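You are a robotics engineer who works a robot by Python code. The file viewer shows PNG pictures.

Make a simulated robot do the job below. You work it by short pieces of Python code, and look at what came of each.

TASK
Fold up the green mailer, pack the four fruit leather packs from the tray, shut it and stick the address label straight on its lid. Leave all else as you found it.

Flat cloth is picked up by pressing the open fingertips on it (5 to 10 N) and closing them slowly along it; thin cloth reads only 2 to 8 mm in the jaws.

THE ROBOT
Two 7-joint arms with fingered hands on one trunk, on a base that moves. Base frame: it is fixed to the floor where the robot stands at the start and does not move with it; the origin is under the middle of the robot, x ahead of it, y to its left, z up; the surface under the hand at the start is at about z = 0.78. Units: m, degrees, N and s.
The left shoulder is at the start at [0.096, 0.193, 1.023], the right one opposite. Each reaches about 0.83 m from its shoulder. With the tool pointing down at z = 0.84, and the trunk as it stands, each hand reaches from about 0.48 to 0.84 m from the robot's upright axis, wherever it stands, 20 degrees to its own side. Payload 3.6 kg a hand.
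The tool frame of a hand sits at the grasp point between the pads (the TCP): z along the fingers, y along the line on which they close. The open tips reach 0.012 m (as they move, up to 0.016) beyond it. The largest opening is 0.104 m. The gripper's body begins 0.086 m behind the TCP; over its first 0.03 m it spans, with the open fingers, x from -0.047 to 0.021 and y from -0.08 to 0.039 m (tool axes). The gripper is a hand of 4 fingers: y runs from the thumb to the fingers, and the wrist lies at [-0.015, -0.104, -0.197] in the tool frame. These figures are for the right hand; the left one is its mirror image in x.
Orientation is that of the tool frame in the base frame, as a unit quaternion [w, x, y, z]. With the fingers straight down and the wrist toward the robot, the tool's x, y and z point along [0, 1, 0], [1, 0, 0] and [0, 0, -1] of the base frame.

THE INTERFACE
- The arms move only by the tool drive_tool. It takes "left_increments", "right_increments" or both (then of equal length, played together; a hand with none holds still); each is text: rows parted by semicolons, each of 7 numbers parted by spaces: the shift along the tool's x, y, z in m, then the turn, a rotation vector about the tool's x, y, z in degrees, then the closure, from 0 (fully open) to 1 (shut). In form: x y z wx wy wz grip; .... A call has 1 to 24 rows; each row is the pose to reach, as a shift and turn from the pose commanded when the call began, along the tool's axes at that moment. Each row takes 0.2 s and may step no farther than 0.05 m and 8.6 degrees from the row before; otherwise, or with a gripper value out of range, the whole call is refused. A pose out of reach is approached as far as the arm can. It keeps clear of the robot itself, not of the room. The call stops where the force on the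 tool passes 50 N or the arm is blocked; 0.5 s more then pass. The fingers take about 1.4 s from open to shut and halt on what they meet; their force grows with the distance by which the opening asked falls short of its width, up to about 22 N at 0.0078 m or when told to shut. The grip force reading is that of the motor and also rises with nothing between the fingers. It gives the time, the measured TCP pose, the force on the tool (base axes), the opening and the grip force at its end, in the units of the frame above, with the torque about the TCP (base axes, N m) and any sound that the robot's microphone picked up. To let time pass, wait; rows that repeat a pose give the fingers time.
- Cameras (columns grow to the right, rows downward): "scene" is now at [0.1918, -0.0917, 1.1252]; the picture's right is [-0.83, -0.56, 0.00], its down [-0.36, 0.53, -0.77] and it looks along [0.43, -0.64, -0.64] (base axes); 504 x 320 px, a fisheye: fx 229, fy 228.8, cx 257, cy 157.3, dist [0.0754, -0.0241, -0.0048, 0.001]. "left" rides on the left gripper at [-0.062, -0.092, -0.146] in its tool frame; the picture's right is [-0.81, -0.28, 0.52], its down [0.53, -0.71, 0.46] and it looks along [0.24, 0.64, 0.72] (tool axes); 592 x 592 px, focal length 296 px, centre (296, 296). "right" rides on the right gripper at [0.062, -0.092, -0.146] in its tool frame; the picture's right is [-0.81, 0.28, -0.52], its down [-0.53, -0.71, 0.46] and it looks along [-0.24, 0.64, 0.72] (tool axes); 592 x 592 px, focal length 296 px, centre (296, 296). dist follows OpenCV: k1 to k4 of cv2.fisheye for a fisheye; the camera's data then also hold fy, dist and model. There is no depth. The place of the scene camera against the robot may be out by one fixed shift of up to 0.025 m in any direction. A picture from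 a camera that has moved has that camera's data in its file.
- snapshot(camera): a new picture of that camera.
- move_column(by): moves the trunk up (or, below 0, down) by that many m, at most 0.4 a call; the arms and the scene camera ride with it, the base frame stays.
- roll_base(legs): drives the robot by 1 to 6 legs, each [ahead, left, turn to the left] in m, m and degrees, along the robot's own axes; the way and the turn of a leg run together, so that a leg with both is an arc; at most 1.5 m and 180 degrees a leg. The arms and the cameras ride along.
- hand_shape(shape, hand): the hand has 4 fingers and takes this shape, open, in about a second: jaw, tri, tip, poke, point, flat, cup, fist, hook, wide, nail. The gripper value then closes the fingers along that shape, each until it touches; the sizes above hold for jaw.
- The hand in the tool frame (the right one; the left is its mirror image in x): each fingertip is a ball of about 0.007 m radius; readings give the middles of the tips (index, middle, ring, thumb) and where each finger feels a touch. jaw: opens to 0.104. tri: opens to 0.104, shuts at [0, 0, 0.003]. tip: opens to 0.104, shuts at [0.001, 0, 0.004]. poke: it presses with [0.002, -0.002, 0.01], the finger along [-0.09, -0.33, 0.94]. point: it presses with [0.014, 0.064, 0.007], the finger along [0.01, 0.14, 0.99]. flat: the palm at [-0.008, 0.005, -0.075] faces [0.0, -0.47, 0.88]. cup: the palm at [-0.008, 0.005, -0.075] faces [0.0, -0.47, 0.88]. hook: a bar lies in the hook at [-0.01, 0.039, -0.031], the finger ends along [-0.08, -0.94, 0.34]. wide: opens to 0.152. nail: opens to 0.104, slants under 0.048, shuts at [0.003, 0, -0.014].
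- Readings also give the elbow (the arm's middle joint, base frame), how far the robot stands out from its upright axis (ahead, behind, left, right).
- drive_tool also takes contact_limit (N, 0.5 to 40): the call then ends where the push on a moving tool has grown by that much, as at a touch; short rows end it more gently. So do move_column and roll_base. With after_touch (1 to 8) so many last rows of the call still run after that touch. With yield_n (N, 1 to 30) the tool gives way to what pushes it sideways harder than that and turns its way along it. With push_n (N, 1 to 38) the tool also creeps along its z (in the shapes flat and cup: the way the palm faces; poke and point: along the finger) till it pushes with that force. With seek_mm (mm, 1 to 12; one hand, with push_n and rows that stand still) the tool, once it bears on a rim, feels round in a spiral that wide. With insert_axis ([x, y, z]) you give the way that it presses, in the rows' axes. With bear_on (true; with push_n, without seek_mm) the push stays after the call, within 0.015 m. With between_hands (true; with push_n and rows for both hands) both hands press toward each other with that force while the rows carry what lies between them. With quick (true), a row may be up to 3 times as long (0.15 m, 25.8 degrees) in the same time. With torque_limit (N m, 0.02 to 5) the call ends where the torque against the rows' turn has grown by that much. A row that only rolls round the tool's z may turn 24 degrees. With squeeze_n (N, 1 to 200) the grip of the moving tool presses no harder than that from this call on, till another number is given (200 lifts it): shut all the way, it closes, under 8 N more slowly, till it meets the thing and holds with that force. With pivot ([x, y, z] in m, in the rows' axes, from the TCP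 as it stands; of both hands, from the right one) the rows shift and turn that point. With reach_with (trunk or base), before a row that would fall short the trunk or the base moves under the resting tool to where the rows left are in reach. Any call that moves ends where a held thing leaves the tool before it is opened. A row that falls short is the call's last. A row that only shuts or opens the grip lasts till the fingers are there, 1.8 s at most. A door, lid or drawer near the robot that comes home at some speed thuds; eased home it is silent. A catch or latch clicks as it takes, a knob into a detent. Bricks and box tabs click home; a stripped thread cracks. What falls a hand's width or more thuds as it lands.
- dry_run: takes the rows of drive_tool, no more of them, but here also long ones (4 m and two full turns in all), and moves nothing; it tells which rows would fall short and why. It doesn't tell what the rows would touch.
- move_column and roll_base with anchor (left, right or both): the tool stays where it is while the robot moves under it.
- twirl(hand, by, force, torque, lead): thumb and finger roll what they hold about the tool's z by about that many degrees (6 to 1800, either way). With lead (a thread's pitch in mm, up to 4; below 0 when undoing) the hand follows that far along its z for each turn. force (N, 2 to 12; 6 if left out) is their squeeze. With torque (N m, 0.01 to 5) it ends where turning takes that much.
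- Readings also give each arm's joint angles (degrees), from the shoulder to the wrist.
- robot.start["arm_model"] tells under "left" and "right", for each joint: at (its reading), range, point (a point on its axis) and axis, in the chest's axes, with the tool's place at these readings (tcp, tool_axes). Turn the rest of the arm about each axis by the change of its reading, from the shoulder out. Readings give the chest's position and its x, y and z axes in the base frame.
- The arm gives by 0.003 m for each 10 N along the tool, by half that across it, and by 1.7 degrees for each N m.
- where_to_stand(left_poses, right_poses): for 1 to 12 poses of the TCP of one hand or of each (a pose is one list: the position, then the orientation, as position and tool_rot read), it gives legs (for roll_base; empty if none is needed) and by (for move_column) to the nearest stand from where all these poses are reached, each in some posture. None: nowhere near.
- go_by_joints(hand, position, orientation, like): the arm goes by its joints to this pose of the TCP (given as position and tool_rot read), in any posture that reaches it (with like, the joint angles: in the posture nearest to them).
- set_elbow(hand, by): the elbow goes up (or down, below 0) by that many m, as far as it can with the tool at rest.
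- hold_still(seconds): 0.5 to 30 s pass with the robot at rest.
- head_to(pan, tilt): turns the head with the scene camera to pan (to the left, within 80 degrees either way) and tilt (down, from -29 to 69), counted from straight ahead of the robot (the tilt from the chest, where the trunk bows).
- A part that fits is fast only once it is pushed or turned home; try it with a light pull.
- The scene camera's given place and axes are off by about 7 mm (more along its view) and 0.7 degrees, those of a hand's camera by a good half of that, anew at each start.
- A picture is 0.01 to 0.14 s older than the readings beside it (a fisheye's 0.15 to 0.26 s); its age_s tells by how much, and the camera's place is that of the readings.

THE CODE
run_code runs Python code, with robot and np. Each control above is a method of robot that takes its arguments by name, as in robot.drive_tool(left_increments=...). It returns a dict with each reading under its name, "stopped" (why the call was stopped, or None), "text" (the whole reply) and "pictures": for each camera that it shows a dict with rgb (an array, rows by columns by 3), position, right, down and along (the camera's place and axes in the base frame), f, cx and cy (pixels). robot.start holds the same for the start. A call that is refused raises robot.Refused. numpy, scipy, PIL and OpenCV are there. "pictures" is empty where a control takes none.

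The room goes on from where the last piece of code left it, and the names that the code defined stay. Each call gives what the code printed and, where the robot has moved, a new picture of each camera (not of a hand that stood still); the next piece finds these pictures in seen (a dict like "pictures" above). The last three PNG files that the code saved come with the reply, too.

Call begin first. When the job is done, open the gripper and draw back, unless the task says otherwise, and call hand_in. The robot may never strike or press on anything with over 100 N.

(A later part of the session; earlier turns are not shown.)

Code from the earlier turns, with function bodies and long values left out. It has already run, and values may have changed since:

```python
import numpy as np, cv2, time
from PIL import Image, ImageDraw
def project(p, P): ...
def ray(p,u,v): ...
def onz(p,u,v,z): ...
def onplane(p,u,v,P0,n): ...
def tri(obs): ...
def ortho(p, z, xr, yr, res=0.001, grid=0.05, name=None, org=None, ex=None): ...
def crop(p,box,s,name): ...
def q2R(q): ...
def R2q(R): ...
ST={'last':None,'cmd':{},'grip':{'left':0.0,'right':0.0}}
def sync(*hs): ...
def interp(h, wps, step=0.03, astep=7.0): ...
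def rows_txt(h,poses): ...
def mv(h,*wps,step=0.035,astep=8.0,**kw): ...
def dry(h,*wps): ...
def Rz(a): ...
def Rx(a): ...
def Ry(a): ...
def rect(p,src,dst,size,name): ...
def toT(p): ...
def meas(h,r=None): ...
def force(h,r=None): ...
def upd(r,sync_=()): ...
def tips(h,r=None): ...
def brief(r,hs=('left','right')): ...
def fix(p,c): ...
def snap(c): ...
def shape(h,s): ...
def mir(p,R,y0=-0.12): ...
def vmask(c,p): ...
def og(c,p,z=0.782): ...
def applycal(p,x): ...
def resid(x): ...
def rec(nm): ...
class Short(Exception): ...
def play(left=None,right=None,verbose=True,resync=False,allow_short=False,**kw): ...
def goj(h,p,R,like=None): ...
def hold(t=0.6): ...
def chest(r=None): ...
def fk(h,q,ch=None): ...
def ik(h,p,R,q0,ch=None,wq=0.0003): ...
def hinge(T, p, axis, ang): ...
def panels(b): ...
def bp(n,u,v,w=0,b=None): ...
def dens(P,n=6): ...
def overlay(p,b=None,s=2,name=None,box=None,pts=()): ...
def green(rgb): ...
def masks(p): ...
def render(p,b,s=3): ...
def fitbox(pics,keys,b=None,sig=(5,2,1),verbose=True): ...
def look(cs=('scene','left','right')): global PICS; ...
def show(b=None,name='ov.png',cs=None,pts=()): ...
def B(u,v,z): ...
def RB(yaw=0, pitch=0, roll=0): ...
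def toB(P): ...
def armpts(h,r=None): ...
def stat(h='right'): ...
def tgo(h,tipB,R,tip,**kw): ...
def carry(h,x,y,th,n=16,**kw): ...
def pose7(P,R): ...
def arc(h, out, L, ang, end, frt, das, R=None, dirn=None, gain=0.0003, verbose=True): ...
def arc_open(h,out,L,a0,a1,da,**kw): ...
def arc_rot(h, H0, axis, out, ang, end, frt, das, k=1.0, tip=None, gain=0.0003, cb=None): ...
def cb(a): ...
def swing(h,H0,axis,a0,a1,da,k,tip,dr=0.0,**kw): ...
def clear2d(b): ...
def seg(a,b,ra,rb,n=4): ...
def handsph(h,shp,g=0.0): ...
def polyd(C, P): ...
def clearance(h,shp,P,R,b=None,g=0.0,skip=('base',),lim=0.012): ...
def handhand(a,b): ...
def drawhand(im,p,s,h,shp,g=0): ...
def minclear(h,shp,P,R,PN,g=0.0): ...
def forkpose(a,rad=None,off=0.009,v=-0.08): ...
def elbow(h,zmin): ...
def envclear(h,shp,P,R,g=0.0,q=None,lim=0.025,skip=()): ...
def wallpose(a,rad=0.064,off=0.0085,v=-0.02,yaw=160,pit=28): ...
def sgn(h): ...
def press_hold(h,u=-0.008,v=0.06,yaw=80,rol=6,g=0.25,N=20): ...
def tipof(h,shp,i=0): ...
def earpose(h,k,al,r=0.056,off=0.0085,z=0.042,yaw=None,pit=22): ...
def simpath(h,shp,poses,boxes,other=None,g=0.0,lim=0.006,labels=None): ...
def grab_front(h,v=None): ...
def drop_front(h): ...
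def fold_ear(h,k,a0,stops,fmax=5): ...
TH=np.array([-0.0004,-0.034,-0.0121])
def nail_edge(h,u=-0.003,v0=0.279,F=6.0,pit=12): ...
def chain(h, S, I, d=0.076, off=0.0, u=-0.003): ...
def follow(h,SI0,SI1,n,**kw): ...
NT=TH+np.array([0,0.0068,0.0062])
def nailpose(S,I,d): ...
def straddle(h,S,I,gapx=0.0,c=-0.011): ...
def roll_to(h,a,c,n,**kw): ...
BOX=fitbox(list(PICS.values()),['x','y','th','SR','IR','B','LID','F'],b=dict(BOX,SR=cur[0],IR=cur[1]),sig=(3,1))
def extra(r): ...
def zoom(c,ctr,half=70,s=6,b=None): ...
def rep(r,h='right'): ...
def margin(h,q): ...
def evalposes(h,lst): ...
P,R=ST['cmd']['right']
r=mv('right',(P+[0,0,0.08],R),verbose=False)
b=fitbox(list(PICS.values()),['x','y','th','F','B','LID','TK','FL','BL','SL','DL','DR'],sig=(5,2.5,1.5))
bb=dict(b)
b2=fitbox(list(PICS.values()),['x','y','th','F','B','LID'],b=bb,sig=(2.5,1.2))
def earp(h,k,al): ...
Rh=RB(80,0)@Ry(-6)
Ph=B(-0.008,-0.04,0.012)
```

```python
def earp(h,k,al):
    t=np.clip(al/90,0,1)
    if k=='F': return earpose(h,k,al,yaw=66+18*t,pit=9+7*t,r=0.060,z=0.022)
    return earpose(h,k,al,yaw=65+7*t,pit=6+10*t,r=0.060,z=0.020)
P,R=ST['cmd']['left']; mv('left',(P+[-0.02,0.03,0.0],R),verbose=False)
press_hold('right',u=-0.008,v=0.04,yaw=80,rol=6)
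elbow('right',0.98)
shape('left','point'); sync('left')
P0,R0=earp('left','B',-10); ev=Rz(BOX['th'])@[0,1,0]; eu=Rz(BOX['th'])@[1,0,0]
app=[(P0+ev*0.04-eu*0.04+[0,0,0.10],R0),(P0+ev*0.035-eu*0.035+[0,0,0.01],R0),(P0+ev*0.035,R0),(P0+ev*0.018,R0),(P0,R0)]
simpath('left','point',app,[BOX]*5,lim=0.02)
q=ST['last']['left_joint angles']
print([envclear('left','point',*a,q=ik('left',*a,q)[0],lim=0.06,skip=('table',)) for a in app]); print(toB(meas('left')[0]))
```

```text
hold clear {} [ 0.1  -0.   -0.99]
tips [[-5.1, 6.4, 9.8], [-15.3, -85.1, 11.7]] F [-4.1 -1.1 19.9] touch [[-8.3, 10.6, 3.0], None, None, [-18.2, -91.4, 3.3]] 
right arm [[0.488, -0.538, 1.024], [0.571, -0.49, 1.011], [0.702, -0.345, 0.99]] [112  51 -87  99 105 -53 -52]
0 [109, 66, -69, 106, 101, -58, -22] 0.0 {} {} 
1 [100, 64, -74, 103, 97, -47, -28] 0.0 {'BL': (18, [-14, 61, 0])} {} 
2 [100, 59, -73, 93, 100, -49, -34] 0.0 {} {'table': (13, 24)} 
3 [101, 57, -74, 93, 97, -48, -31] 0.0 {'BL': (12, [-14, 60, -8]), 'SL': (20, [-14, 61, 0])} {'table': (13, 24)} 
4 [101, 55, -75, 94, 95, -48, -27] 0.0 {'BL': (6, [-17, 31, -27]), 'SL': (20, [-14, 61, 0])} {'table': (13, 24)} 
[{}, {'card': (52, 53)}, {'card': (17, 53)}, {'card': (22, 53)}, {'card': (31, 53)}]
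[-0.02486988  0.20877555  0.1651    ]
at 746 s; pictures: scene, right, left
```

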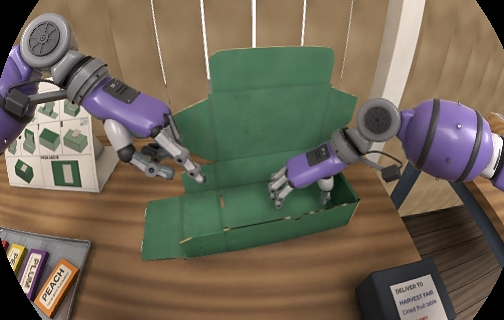

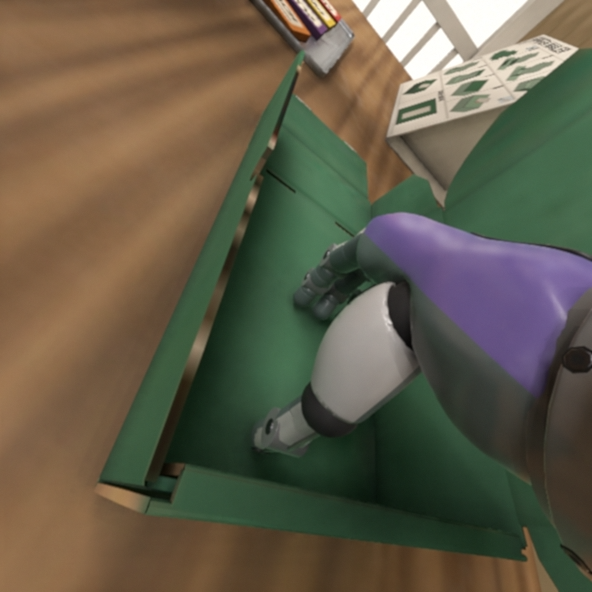

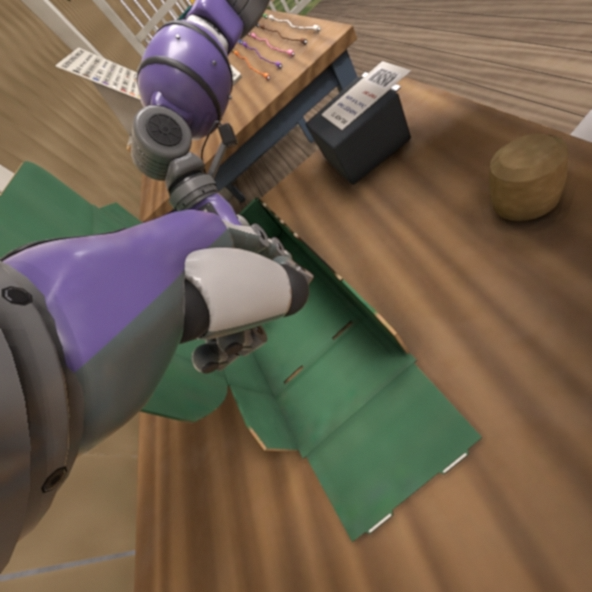

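```python
mv('left',app[0]+(0,),verbose=False); print(np.round(ST['last']['left_joint angles']))
mv('left',*[a+(0,) for a in app[1:]],step=0.02,verbose=False); stat('left'); print(np.round(armpts('left')[3:6],3).tolist())
cur,ok=fold_ear('left','B',-10,[8,25,45])
look(); show(dict(BOX,BL=cur))
```

```text
[107.  66. -67. 106. 100. -58. -22.]
tips [[99.7, 174.4, 19.1], [81.5, 205.0, 42.1]] F [-0.1  1.9  0. ] touch [None, None, None, [80.5, 195.3, 35.6]] 
[[0.466, 0.312, 0.997], [0.556, 0.278, 0.986], [0.711, 0.159, 0.977]]
8 tips [[81.4, 175.8, 18.4], [63.1, 206.7, 40.6]] F [ 0.4 -1.1  0.1] touch [[66.9, 193.0, 62.2], None, None, None] 
25 tips [[63.4, 176.8, 19.5], [46.2, 204.7, 41.2]] F [1.5 0.4 0.6] touch [[49.3, 187.1, 61.1], None, None, None] 
45 tips [[44.6, 165.6, 19.8], [27.8, 198.0, 39.5]] F [1.3 0.4 1.6] touch [[43.0, 158.4, 23.8], None, None, None]
at 755 s; pictures: scene, left, ov.png
```

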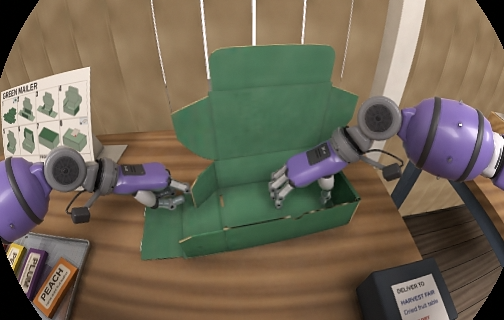

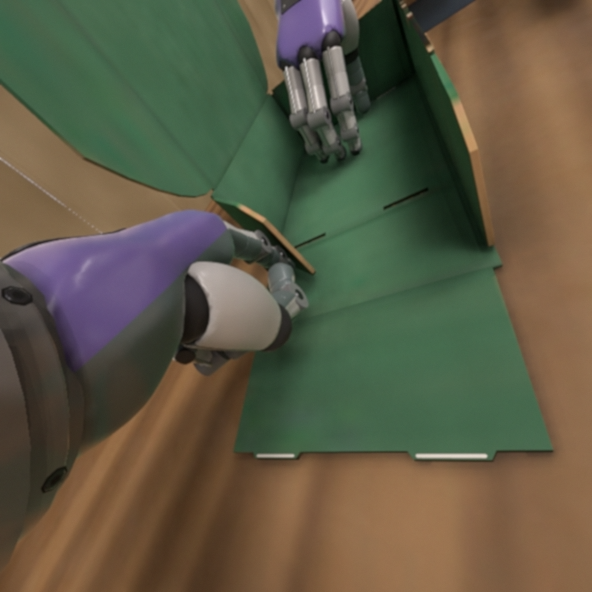

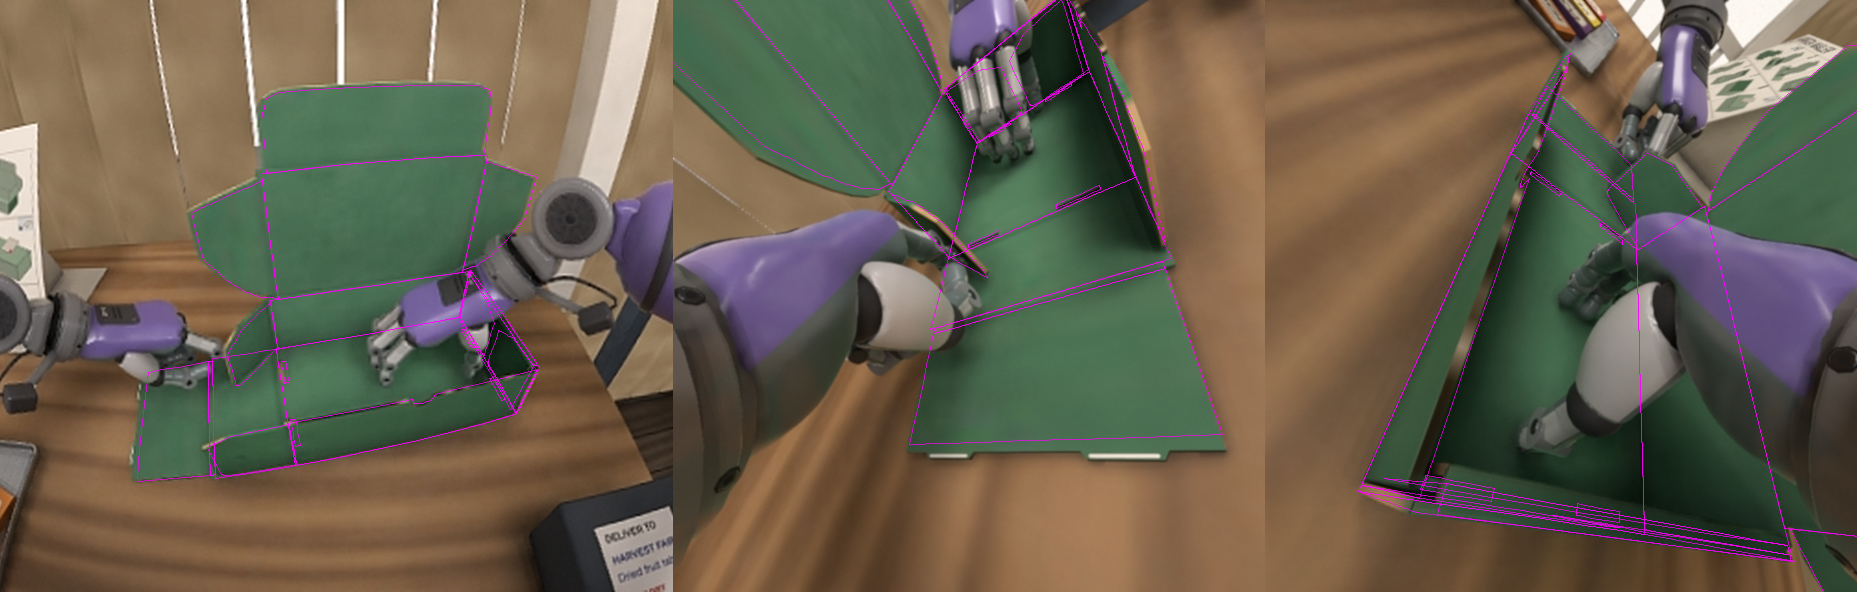

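```python
cur,ok=fold_ear('left','B',cur,[62,80,95,110,126])
if ok:
    hold(0.6)
    cur,ok=fold_ear('left','B',cur,[80])
    P,R=ST['cmd']['left']; mv('left',(P+ev*0.03,R),verbose=False)
look(); b=fitbox(list(PICS.values()),['BL'],b=dict(BOX,BL=92),sig=(2,1)); show(b)
```

```text
62 tips [[32.2, 152.6, 18.1], [15.9, 185.2, 37.4]] F [0.2 0.5 0. ] touch [[30.1, 145.5, 15.3], None, None, None] 
80 tips [[24.0, 133.8, 16.6], [8.5, 168.5, 35.3]] F [-0.1  0.6 -0.2] touch [[21.9, 126.2, 14.8], None, None, None] 
95 tips [[21.5, 119.3, 18.5], [6.9, 153.3, 35.9]] F [-0.   0.8 -0.2] touch [[21.9, 112.1, 15.5], None, None, None] 
110 tips [[22.4, 104.2, 17.9], [7.6, 139.8, 34.6]] F [ 0.1  1.2 -0.6] touch [[28.2, 98.5, 15.7], None, None, None] 
126 tips [[27.5, 87.6, 19.5], [12.9, 123.2, 36.2]] F [-0.4  1.   0.6] touch [[33.2, 83.3, 16.3], None, None, None] 
80 tips [[22.3, 135.4, 18.7], [7.7, 168.8, 36.3]] F [ 0.2  0.3 -0.3] touch None 
fit {'BL': 89.3} cost 4988.7
at 764 s; pictures: scene, left, ov.png
```

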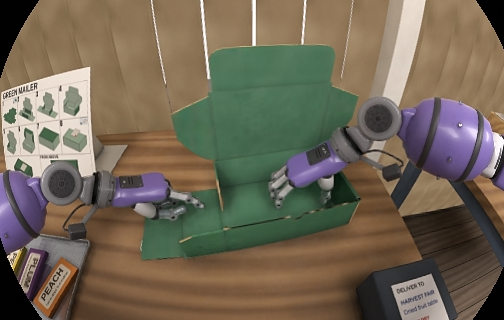

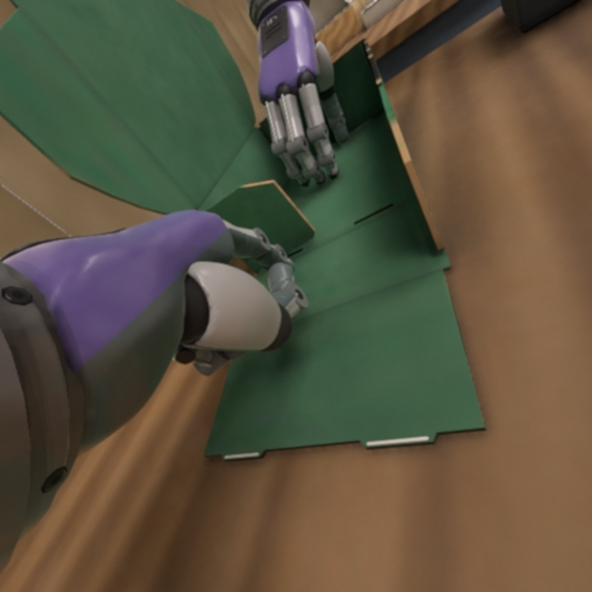

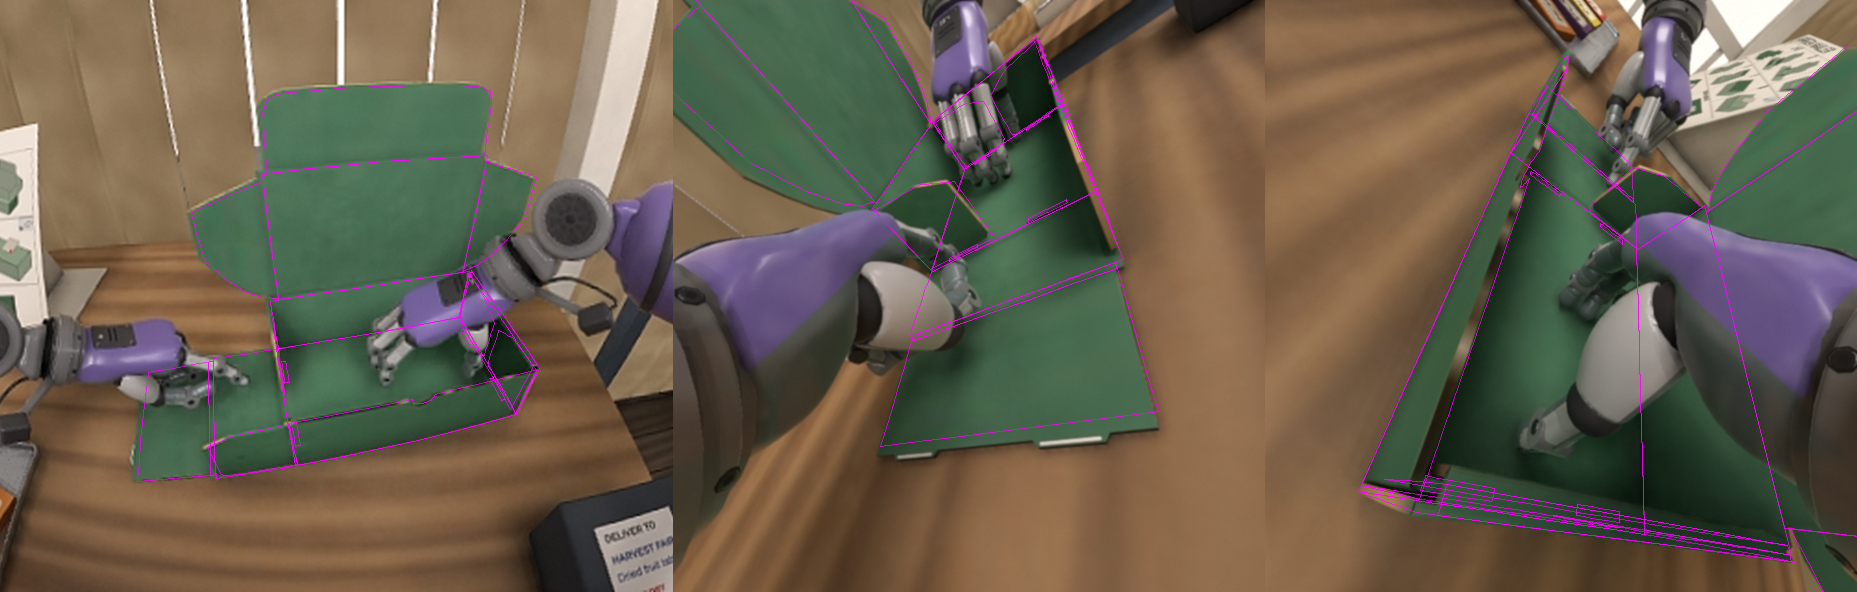

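```python
mv('left',earp('left','B',80)+(0,),verbose=False)
cur,ok=fold_ear('left','B',80,[110,131]); hold(0.5); cur,ok=fold_ear('left','B',cur,[80])
BOX['BL']=93
P,R=ST['cmd']['left']
P0,R0=earp('left','F',-12)
app=[(P+ev*0.08+[0,0,0.01],R),(P0+ev*0.045+[0,0,0.01],R0),(P0+ev*0.02,R0),(P0,R0)]
pl=interp('left',app,0.03,7)
simpath('left','point',[p[:2] for p in pl],[BOX]*len(pl),lim=0.015)
```

```text
110 tips [[20.6, 104.2, 17.5], [6.3, 138.0, 34.7]] F [0.2 0.4 0.6] touch [[27.5, 98.1, 13.2], None, None, None] 
131 tips [[31.0, 84.5, 18.8], [14.9, 118.4, 35.9]] F [-0.   0.4 -0.3] touch [[36.3, 77.7, 16.1], None, None, None] 
80 tips [[23.6, 133.3, 19.3], [7.7, 168.3, 36.3]] F [-0.  -0.3  0.5] touch None 
0 [92, 64, -72, 109, 101, -37, -35] 0.0 {} {} 
1 [91, 68, -70, 108, 106, -38, -41] 0.0 {} {} 
2 [89, 71, -68, 107, 112, -40, -48] 0.0 {} {} 
3 [89, 75, -69, 114, 108, -37, -42] 0.0 {} {} 
4 [89, 78, -70, 120, 103, -35, -35] 0.0 {} {} 
5 [88, 82, -71, 126, 97, -34, -28] 0.0 {} {} 
6 [87, 85, -72, 132, 91, -33, -21] 0.0 {} {} 
7 [87, 88, -72, 138, 84, -32, -14] 0.0 {} {} 
8 [86, 83, -73, 138, 74, -33, -3] 0.0 {'FL': (14, [-14, 61, 0])} {} 
9 [86, 79, -72, 139, 67, -36, 3] 0.0 {'FL': (12, [-11, 58, -32])} {}
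at 771 s; pictures: scene, left
```

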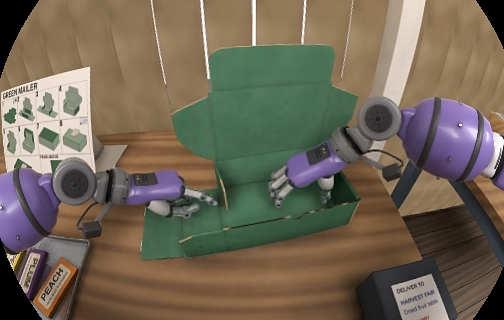

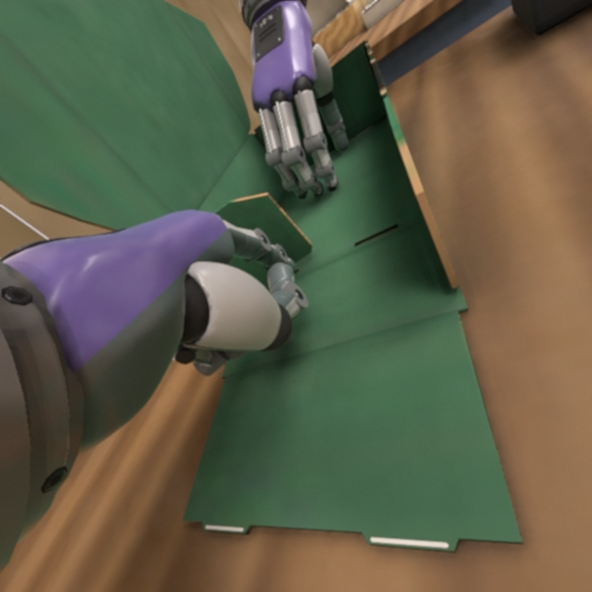

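```python
def earp(h,k,al):
    t=np.clip(al/90,0,1)
    if k=='F': return earpose(h,k,al,yaw=72+12*t,pit=10+6*t,r=0.060,z=0.022)
    return earpose(h,k,al,yaw=65+7*t,pit=6+10*t,r=0.060,z=0.020)
P0,R0=earp('left','F',-10)
app=[(P+ev*0.08+[0,0,0.01],R),(P0+ev*0.036+[0,0,0.005],R0),(P0+ev*0.02,R0),(P0,R0)]
pl=interp('left',app,0.03,7)
simpath('left','point',[p[:2] for p in pl],[BOX]*len(pl),lim=0.015)
als=[0,10,30,50]
simpath('left','point',[earp('left','F',a) for a in als],[dict(BOX,FL=a) for a in als],labels=als,lim=0.01)
play(left=pl,verbose=False); stat('left'); print(np.round(ST['last']['left_joint angles']),np.round(armpts('left')[3:6],3).tolist())
cur,ok=fold_ear('left','F',-10,[8,25,45])
look(); show(dict(BOX,FL=cur))
```

```text
0 [92, 64, -72, 109, 101, -37, -35] 0.0 {} {} 
1 [91, 68, -70, 108, 106, -38, -41] 0.0 {} {} 
2 [89, 71, -68, 107, 112, -40, -48] 0.0 {} {} 
3 [89, 75, -69, 114, 108, -38, -43] 0.0 {} {} 
4 [88, 78, -70, 120, 104, -36, -38] 0.0 {} {} 
5 [87, 82, -71, 127, 99, -35, -33] 0.0 {} {} 
6 [87, 85, -72, 133, 94, -33, -27] 0.0 {} {} 
7 [87, 82, -73, 133, 88, -34, -21] 0.0 {'FL': (12, [-14, 61, 0])} {} 
8 [87, 78, -72, 134, 81, -35, -13] 0.0 {'FL': (10, [-11, 58, -32])} {} 
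0 [90, 78, -75, 132, 84, -35, -16] 0.0 {'FL': (-1, [-11, 58, -32])} {} 
10 [90, 76, -75, 129, 89, -35, -22] 0.0 {'FL': (1, [-11, 58, -32])} {} 
30 [91, 73, -73, 122, 97, -37, -32] 0.0 {'FL': (2, [-14, 61, 0])} {} 
50 [91, 68, -72, 116, 102, -39, -39] 0.0 {'FL': (2, [-14, 61, 0])} {} 
tips [[-93.1, 173.6, 21.2], [-108.0, 207.2, 41.4]] F [-0.3  0.   0.2] touch None 
[ 91.  78. -77. 134.  81. -34. -13.] [[0.355, 0.372, 1.021], [0.428, 0.312, 0.997], [0.534, 0.151, 0.966]]
8 tips [[-76.7, 176.7, 20.2], [-90.4, 209.1, 40.3]] F [-0.5  0.5  0.2] touch [[-70.3, 174.4, 20.3], None, None, None] 
25 tips [[-59.8, 173.9, 20.3], [-72.0, 207.2, 39.9]] F [-1.7 -0.7 -0.9] touch [[-54.8, 165.8, 16.3], None, None, None] 
45 tips [[-40.2, 164.5, 21.2], [-51.1, 198.8, 39.8]] F [-0.5  1.1  1.1] touch [[-34.6, 157.2, 17.8], None, None, None]
at 777 s; pictures: scene, left, ov.png
```

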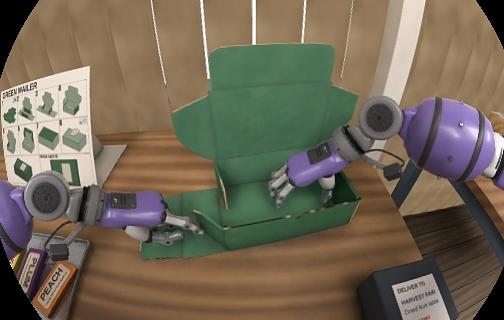

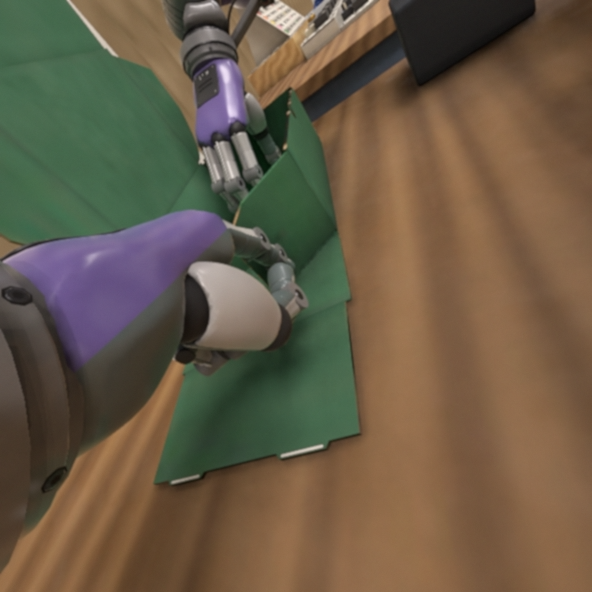

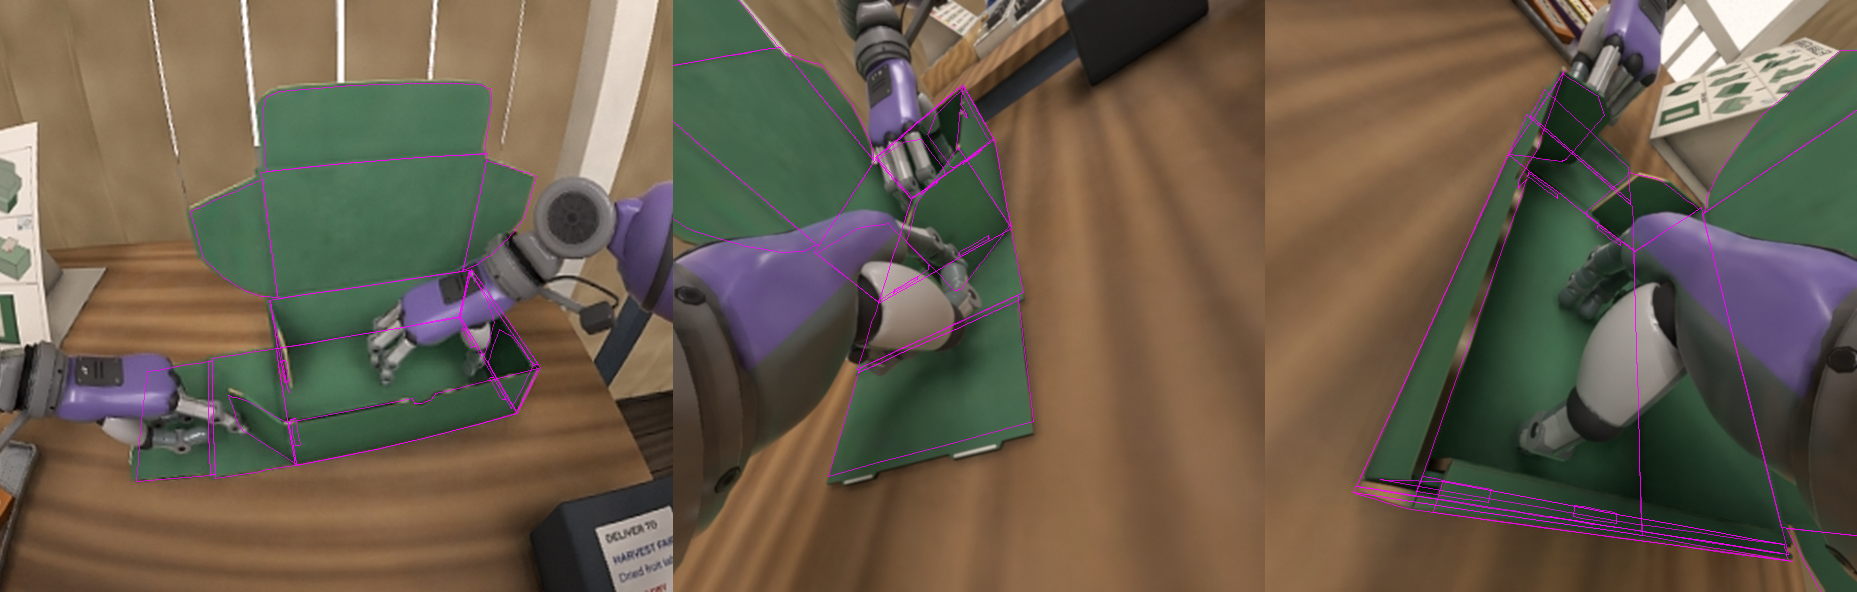

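```python
cur,ok=fold_ear('left','F',cur,[62,80,95,112,128])
if ok:
    hold(0.6)
    cur,ok=fold_ear('left','F',cur,[80])
    P,R=ST['cmd']['left']; mv('left',(P+ev*0.05+[0,0,0.04],R),verbose=False)
look(); b=fitbox(list(PICS.values()),['x','y','th','FL','BL','SL','IL','B','LID'],b=dict(BOX,FL=92),sig=(2,1)); show(b)
```

```text
62 tips [[-27.6, 152.3, 20.3], [-37.1, 187.4, 38.3]] F [-1.4  0.6  0. ] touch [[-22.1, 144.7, 16.8], None, None, None] 
80 tips [[-17.7, 133.3, 20.7], [-27.1, 171.2, 37.6]] F [-0.4  0.2 -0.1] touch [[-14.1, 126.9, 18.1], None, None, None] 
95 tips [[-15.0, 120.6, 20.7], [-23.6, 156.6, 36.6]] F [0.7 1.6 0.7] touch [[-19.5, 113.3, 16.3], None, None, None] 
112 tips [[-17.3, 99.5, 22.4], [-24.8, 137.6, 37.7]] F [ 0.1 -1.1 -0.1] touch [[-21.3, 91.8, 19.3], None, None, None] 
128 tips [[-24.0, 85.6, 22.8], [-31.2, 122.2, 39.0]] F [ 0.4  0.9 -0.1] touch [[-27.1, 78.2, 17.2], None, None, None] 
80 tips [[-19.0, 136.8, 20.7], [-27.0, 172.8, 38.1]] F [-0.1  0.7  0.1] touch None 
fit {'x': 0.7141, 'y': -0.1983, 'th': 8.0, 'FL': 76.5, 'BL': 97.1, 'SL': 2.1, 'IL': -6.1, 'B': 86.7, 'LID': 7.0} cost 3313.7
at 787 s; pictures: scene, left, ov.png
```

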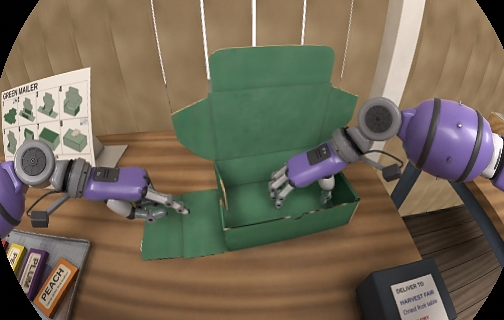

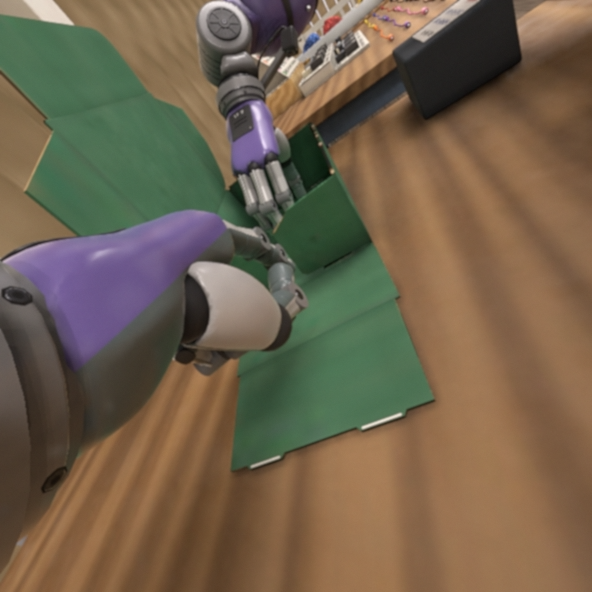

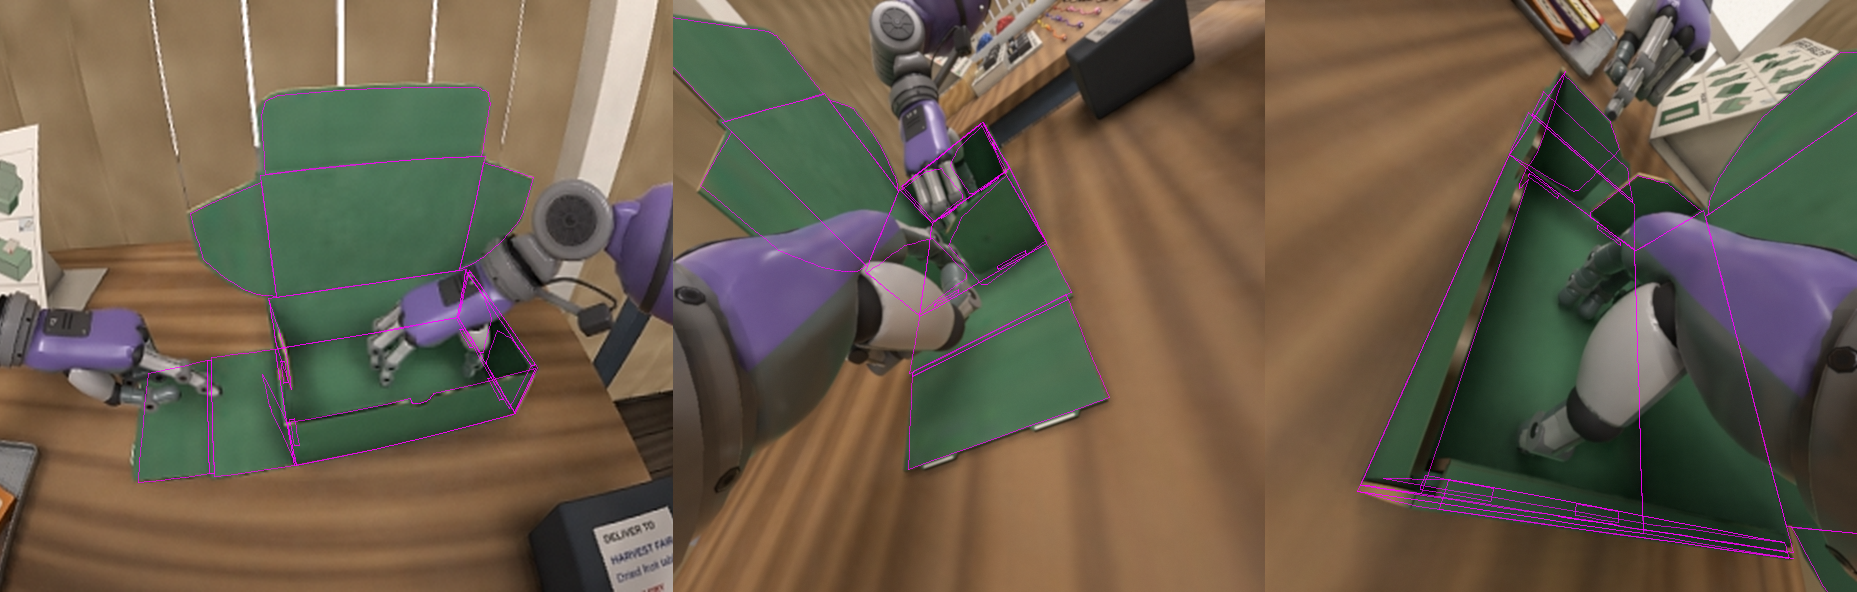

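```python
BOX.update(x=b['x'],y=b['y'],th=b['th'],FL=92,BL=95,B=88,LID=5,SL=0,IL=0)
Image.fromarray(np.hstack([zoom('scene',B(-0.0,0.118,0.05),40,12),zoom('right',B(0,0.118,0.05),80,6)])).save('z.png')
P,R=ST['cmd']['left']; mv('left',(P+ev*0.03+[0,0,0.04],R),verbose=False)
shape('left','nail'); sync('left'); r=mv('left',(None,None,0.5),verbose=False); print(r['left_fingertips'],TH,NT)
R=RB(-90,12); th_=TH*[-1,1,1]
SI=[(0,0),(0,20),(6,41),(16,45),(36,44),(52,46),(62,45)]
ps=[(chain('left',*si,d=0.076)+ev*0.008+[0,0,0.008]-R@th_,R) for si in SI]
simpath('left','nail',ps,[dict(BOX,SL=s_,IL=i_) for s_,i_ in SI],other=('right','jaw')+meas('right'),labels=SI,lim=0.015)
print([envclear('left','nail',*a,q=ik('left',*a,ST['last']['left_joint angles'])[0],lim=0.06,skip=('table',)) for a in ps])
print(clearance('right','jaw',*meas('right'),g=0.25,lim=0.04))
```

```text
[[-0.0011, 0.0323, -0.0098], [0.0097, -0.0037, -0.047], [0.0253, -0.0061, -0.0558], [-0.0011, -0.0333, -0.0107]] [-0.0004 -0.034  -0.0121] [-0.0004 -0.0272 -0.0059]
(0, 0) [91, 62, -68, 100, 116, -55, -62] 0.0 {'IL': (4, [0, -34, -12])} {'table': (1, 52)} 0.181
(0, 20) [94, 63, -67, 102, 116, -57, -58] 0.0 {'IL': (4, [0, -34, -12])} {} 0.178
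(6, 41) [99, 61, -66, 105, 115, -59, -50] 0.0 {'IL': (4, [0, -34, -12])} {} 0.167
(16, 45) [103, 59, -66, 105, 113, -60, -45] 0.0 {'IL': (4, [0, -34, -12])} {} 0.158
(36, 44) [108, 54, -66, 106, 111, -61, -37] 0.0 {'IL': (4, [0, -34, -12])} {} 0.136
(52, 46) [111, 48, -68, 105, 108, -61, -31] 0.0 {'IL': (4, [0, -34, -12])} {} 0.108
(62, 45) [113, 44, -69, 103, 106, -60, -28] 0.0 {'IL': (4, [0, -34, -12])} {} 0.092
[{'card': (50, 56)}, {'card': (50, 56)}, {'card': (57, 56)}, {}, {}, {}, {}]
{'FR': (24, [0, -46, -18]), 'BR': (32, [0, -46, -18]), 'SR': (26, [0, -46, -18]), 'rollR': (26, [0, -42, -48]), 'IR': (21, [0, -46, -18])}
at 791 s; pictures: scene, left, z.png
```

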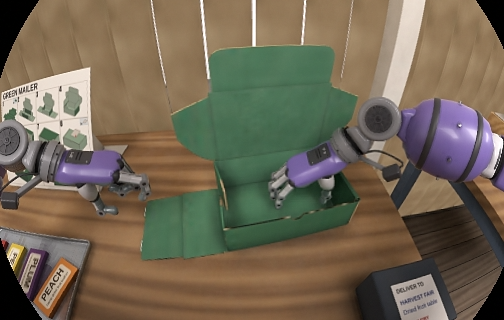

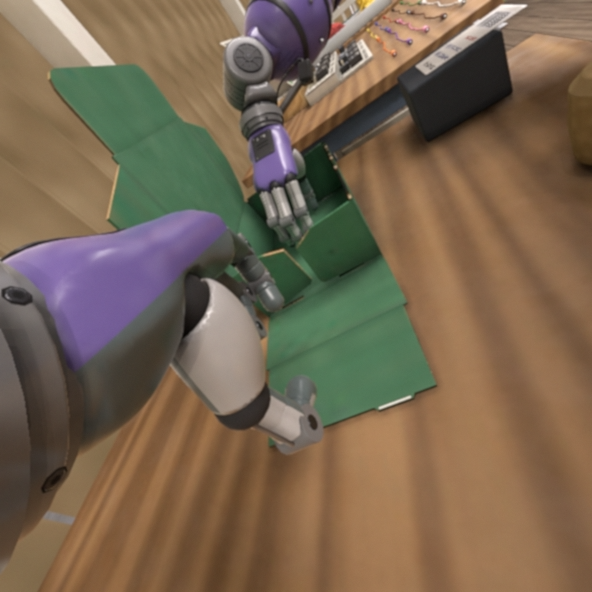

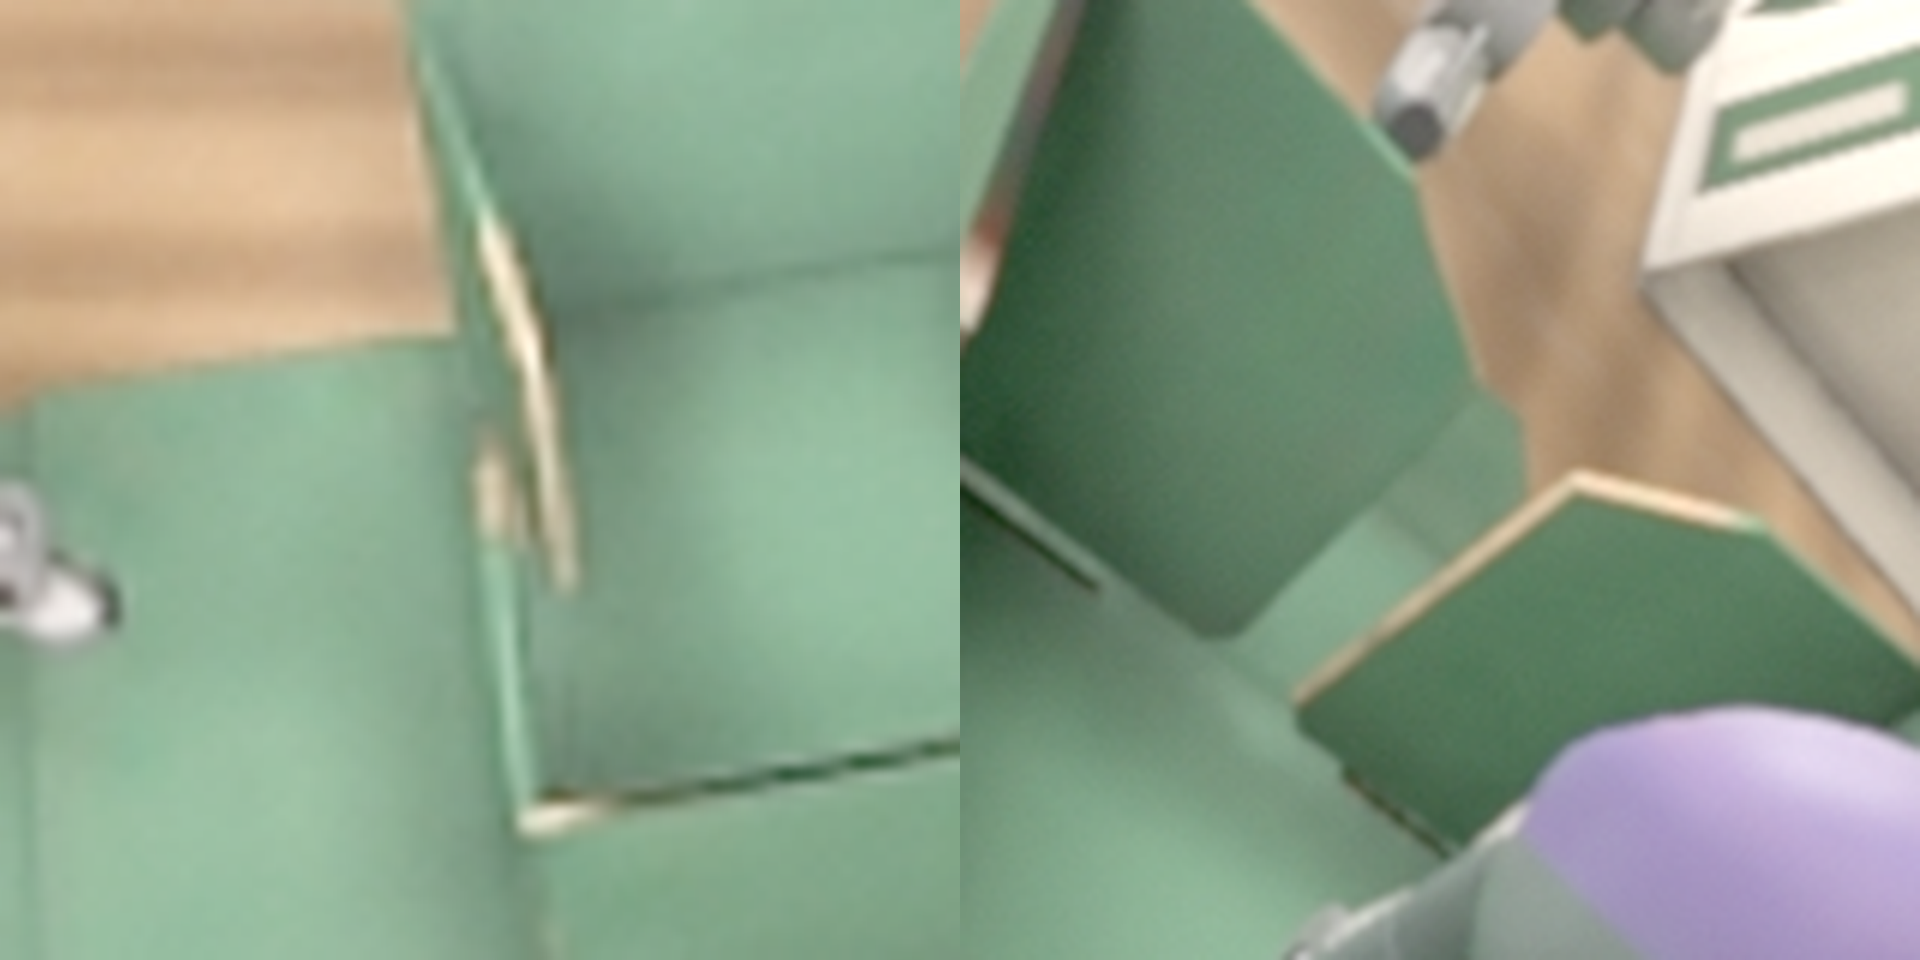

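```python
out=nail_edge('left',v0=0.281)
ang=arc('left',out,0.079,0,40,lambda a:6.0 if a<10 else 4.0,lambda a:1.2 if a<3 else (2.5 if a<12 else 4))
look(); b=fitbox(list(PICS.values()),['SL','IL'],b=dict(BOX,IL=ang),sig=(4,2,1)); show(b)
```

```text
{} [ 93.  64. -65. 102. 117. -59. -59.]
tips [[-2.9, 226.7, 20.5], [-3.9, 292.4, 7.4]] F [-0.  -0.2  1.9] touch [None, None, None, [-1.2, 289.2, -0.3]] 
tips [[-1.6, 222.2, 20.5], [-3.1, 288.5, 7.6]] F [1.4 6.6 3.3] touch [None, None, None, [0.3, 283.3, 1.0]] 
1.2 fr,ft 6.6 3.3 tips [[-1.4, 221.9, 22.0], [-2.7, 288.1, 9.0]] F [3.6 7.4 0.5] touch [None, None, None, [-0.7, 283.3, 2.1]] 
2.4 fr,ft 7.4 0.3 tips [[-1.5, 222.3, 21.3], [-4.0, 288.7, 8.0]] F [1.2 7.5 0. ] touch [None, None, None, [-1.3, 282.8, 0.4]] 
3.6 fr,ft 7.5 -0.3 tips [[-3.2, 222.0, 23.3], [-8.5, 286.9, 10.8]] F [ 0.1  7.2 -0.1] touch [None, None, None, [-4.7, 283.9, 3.7]] 
6.1 fr,ft 7.1 -0.5 tips [[-3.2, 222.7, 26.9], [-6.4, 287.7, 15.3]] F [-0.3  5.3 -0.4] touch [None, None, None, [-3.1, 282.8, 7.3]] 
8.6 fr,ft 5.2 -1.0 tips [[-3.4, 220.4, 31.7], [-6.7, 285.5, 20.1]] F [-1.3  6.5  0. ] touch [None, None, None, [-4.0, 281.9, 12.1]] 
11.1 fr,ft 6.4 -1.0 tips [[-3.9, 221.2, 33.9], [-7.8, 286.9, 20.7]] F [-1.7  6.6  0.9] touch [None, None, None, [-3.8, 281.9, 13.4]] 
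13.6 fr,ft 6.6 -0.4 tips [[-3.2, 222.5, 38.0], [-6.1, 288.1, 25.5]] F [-2.6  5.8  0.3] touch [None, None, None, [-1.4, 283.1, 17.3]] 
17.6 fr,ft 5.7 -1.1 tips [[-3.7, 220.3, 42.4], [-6.5, 285.9, 29.9]] F [-1.6  6.1  0.8] touch [None, None, None, [-2.2, 281.0, 21.2]] 
21.6 fr,ft 6.1 -1.1 tips [[-3.1, 219.4, 48.1], [-5.9, 285.0, 35.5]] F [-1.7  5.4  0.7] touch [None, None, None, [-1.9, 280.3, 27.7]] 
25.6 fr,ft 5.3 -1.4 tips [[-2.0, 216.0, 53.9], [-5.0, 281.7, 41.6]] F [-1.   6.3  0.9] touch [None, None, None, [-2.3, 276.1, 34.1]] 
29.6 fr,ft 6.1 -1.9 tips [[-1.8, 216.1, 58.6], [-4.2, 282.0, 47.2]] F [-1.   4.5  1.2] touch [None, None, None, [-1.8, 276.1, 39.5]] 
33.6 fr,ft 4.5 -1.2 tips [[-2.3, 212.2, 64.3], [-4.6, 278.1, 52.8]] F [-1.   5.3  1. ] touch [None, None, None, [-0.6, 271.7, 44.6]] 
37.6 fr,ft 5.0 -2.1 tips [[-2.1, 209.4, 67.5], [-4.3, 275.8, 54.3]] F [-0.3  4.5  1. ] touch [None, None, None, [-1.7, 269.3, 47.7]] 
41.6 fr,ft 4.1 -1.9 tips [[-2.9, 205.7, 71.8], [-5.0, 272.1, 58.6]] F [-1.2  4.8  0.7] touch [None, None, None, [-1.9, 266.6, 50.4]] 
fit {'SL': 4.6, 'IL': 31.7} cost 3041.3
at 806 s; pictures: scene, left, ov.png
```

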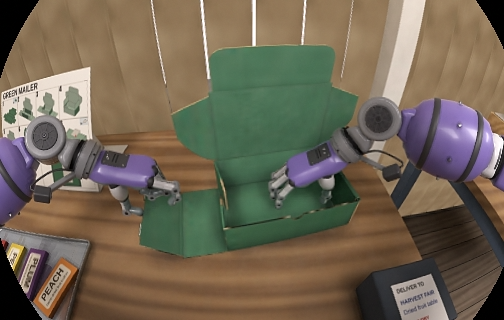

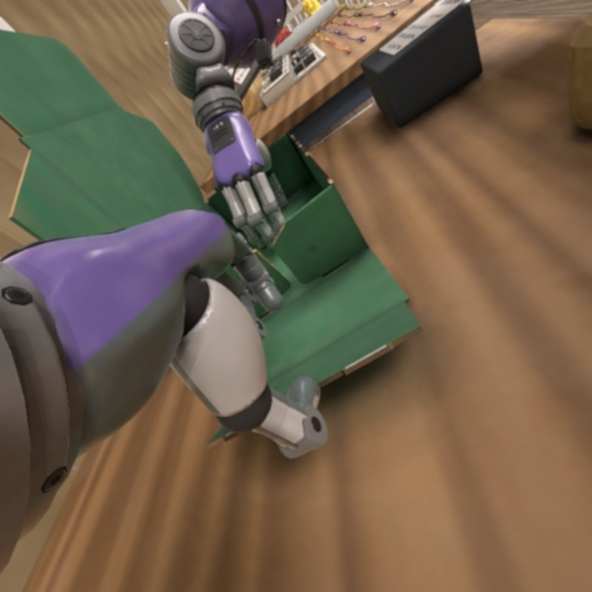

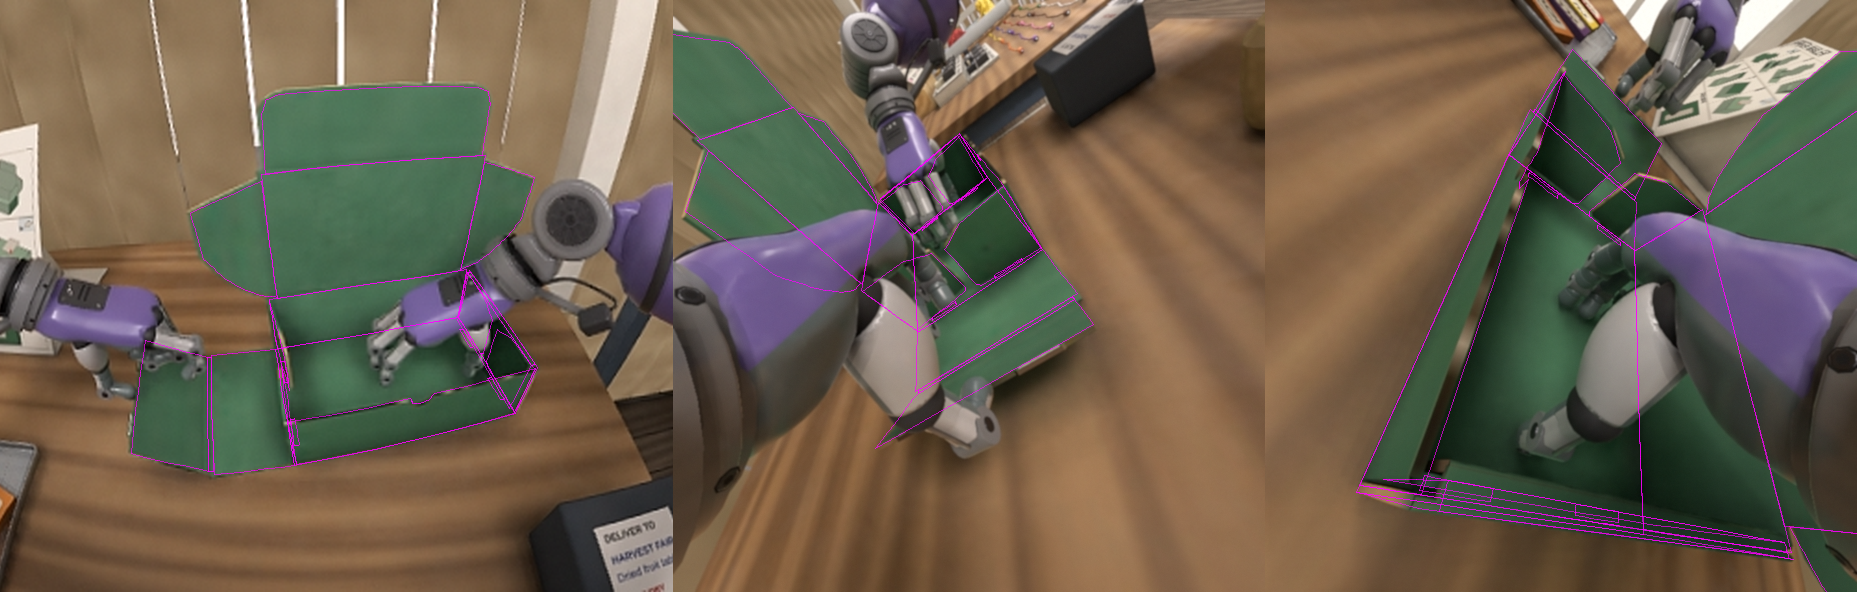

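```python
cur=(b['SL'],b['IL'])
for nx in [(6,40),(10,44),(16,45),(25,45),(36,44)]:
    r=follow('left',cur,nx,4); cur=nx
    if r.get('left_touch') is None: print('LOST'); break
look(); b=fitbox(list(PICS.values()),['SL','IL'],b=dict(BOX,SL=cur[0],IL=cur[1]),sig=(4,2,1)); show(b)
```

```text
(6, 40) tips [[-3.6, 194.5, 85.3], [-4.3, 260.1, 72.7]] F [-0.4  0.2 -0.6] touch None 
LOST
fit {'SL': -18.0, 'IL': 47.5} cost 5793.8
at 808 s; pictures: scene, left, ov.png
```

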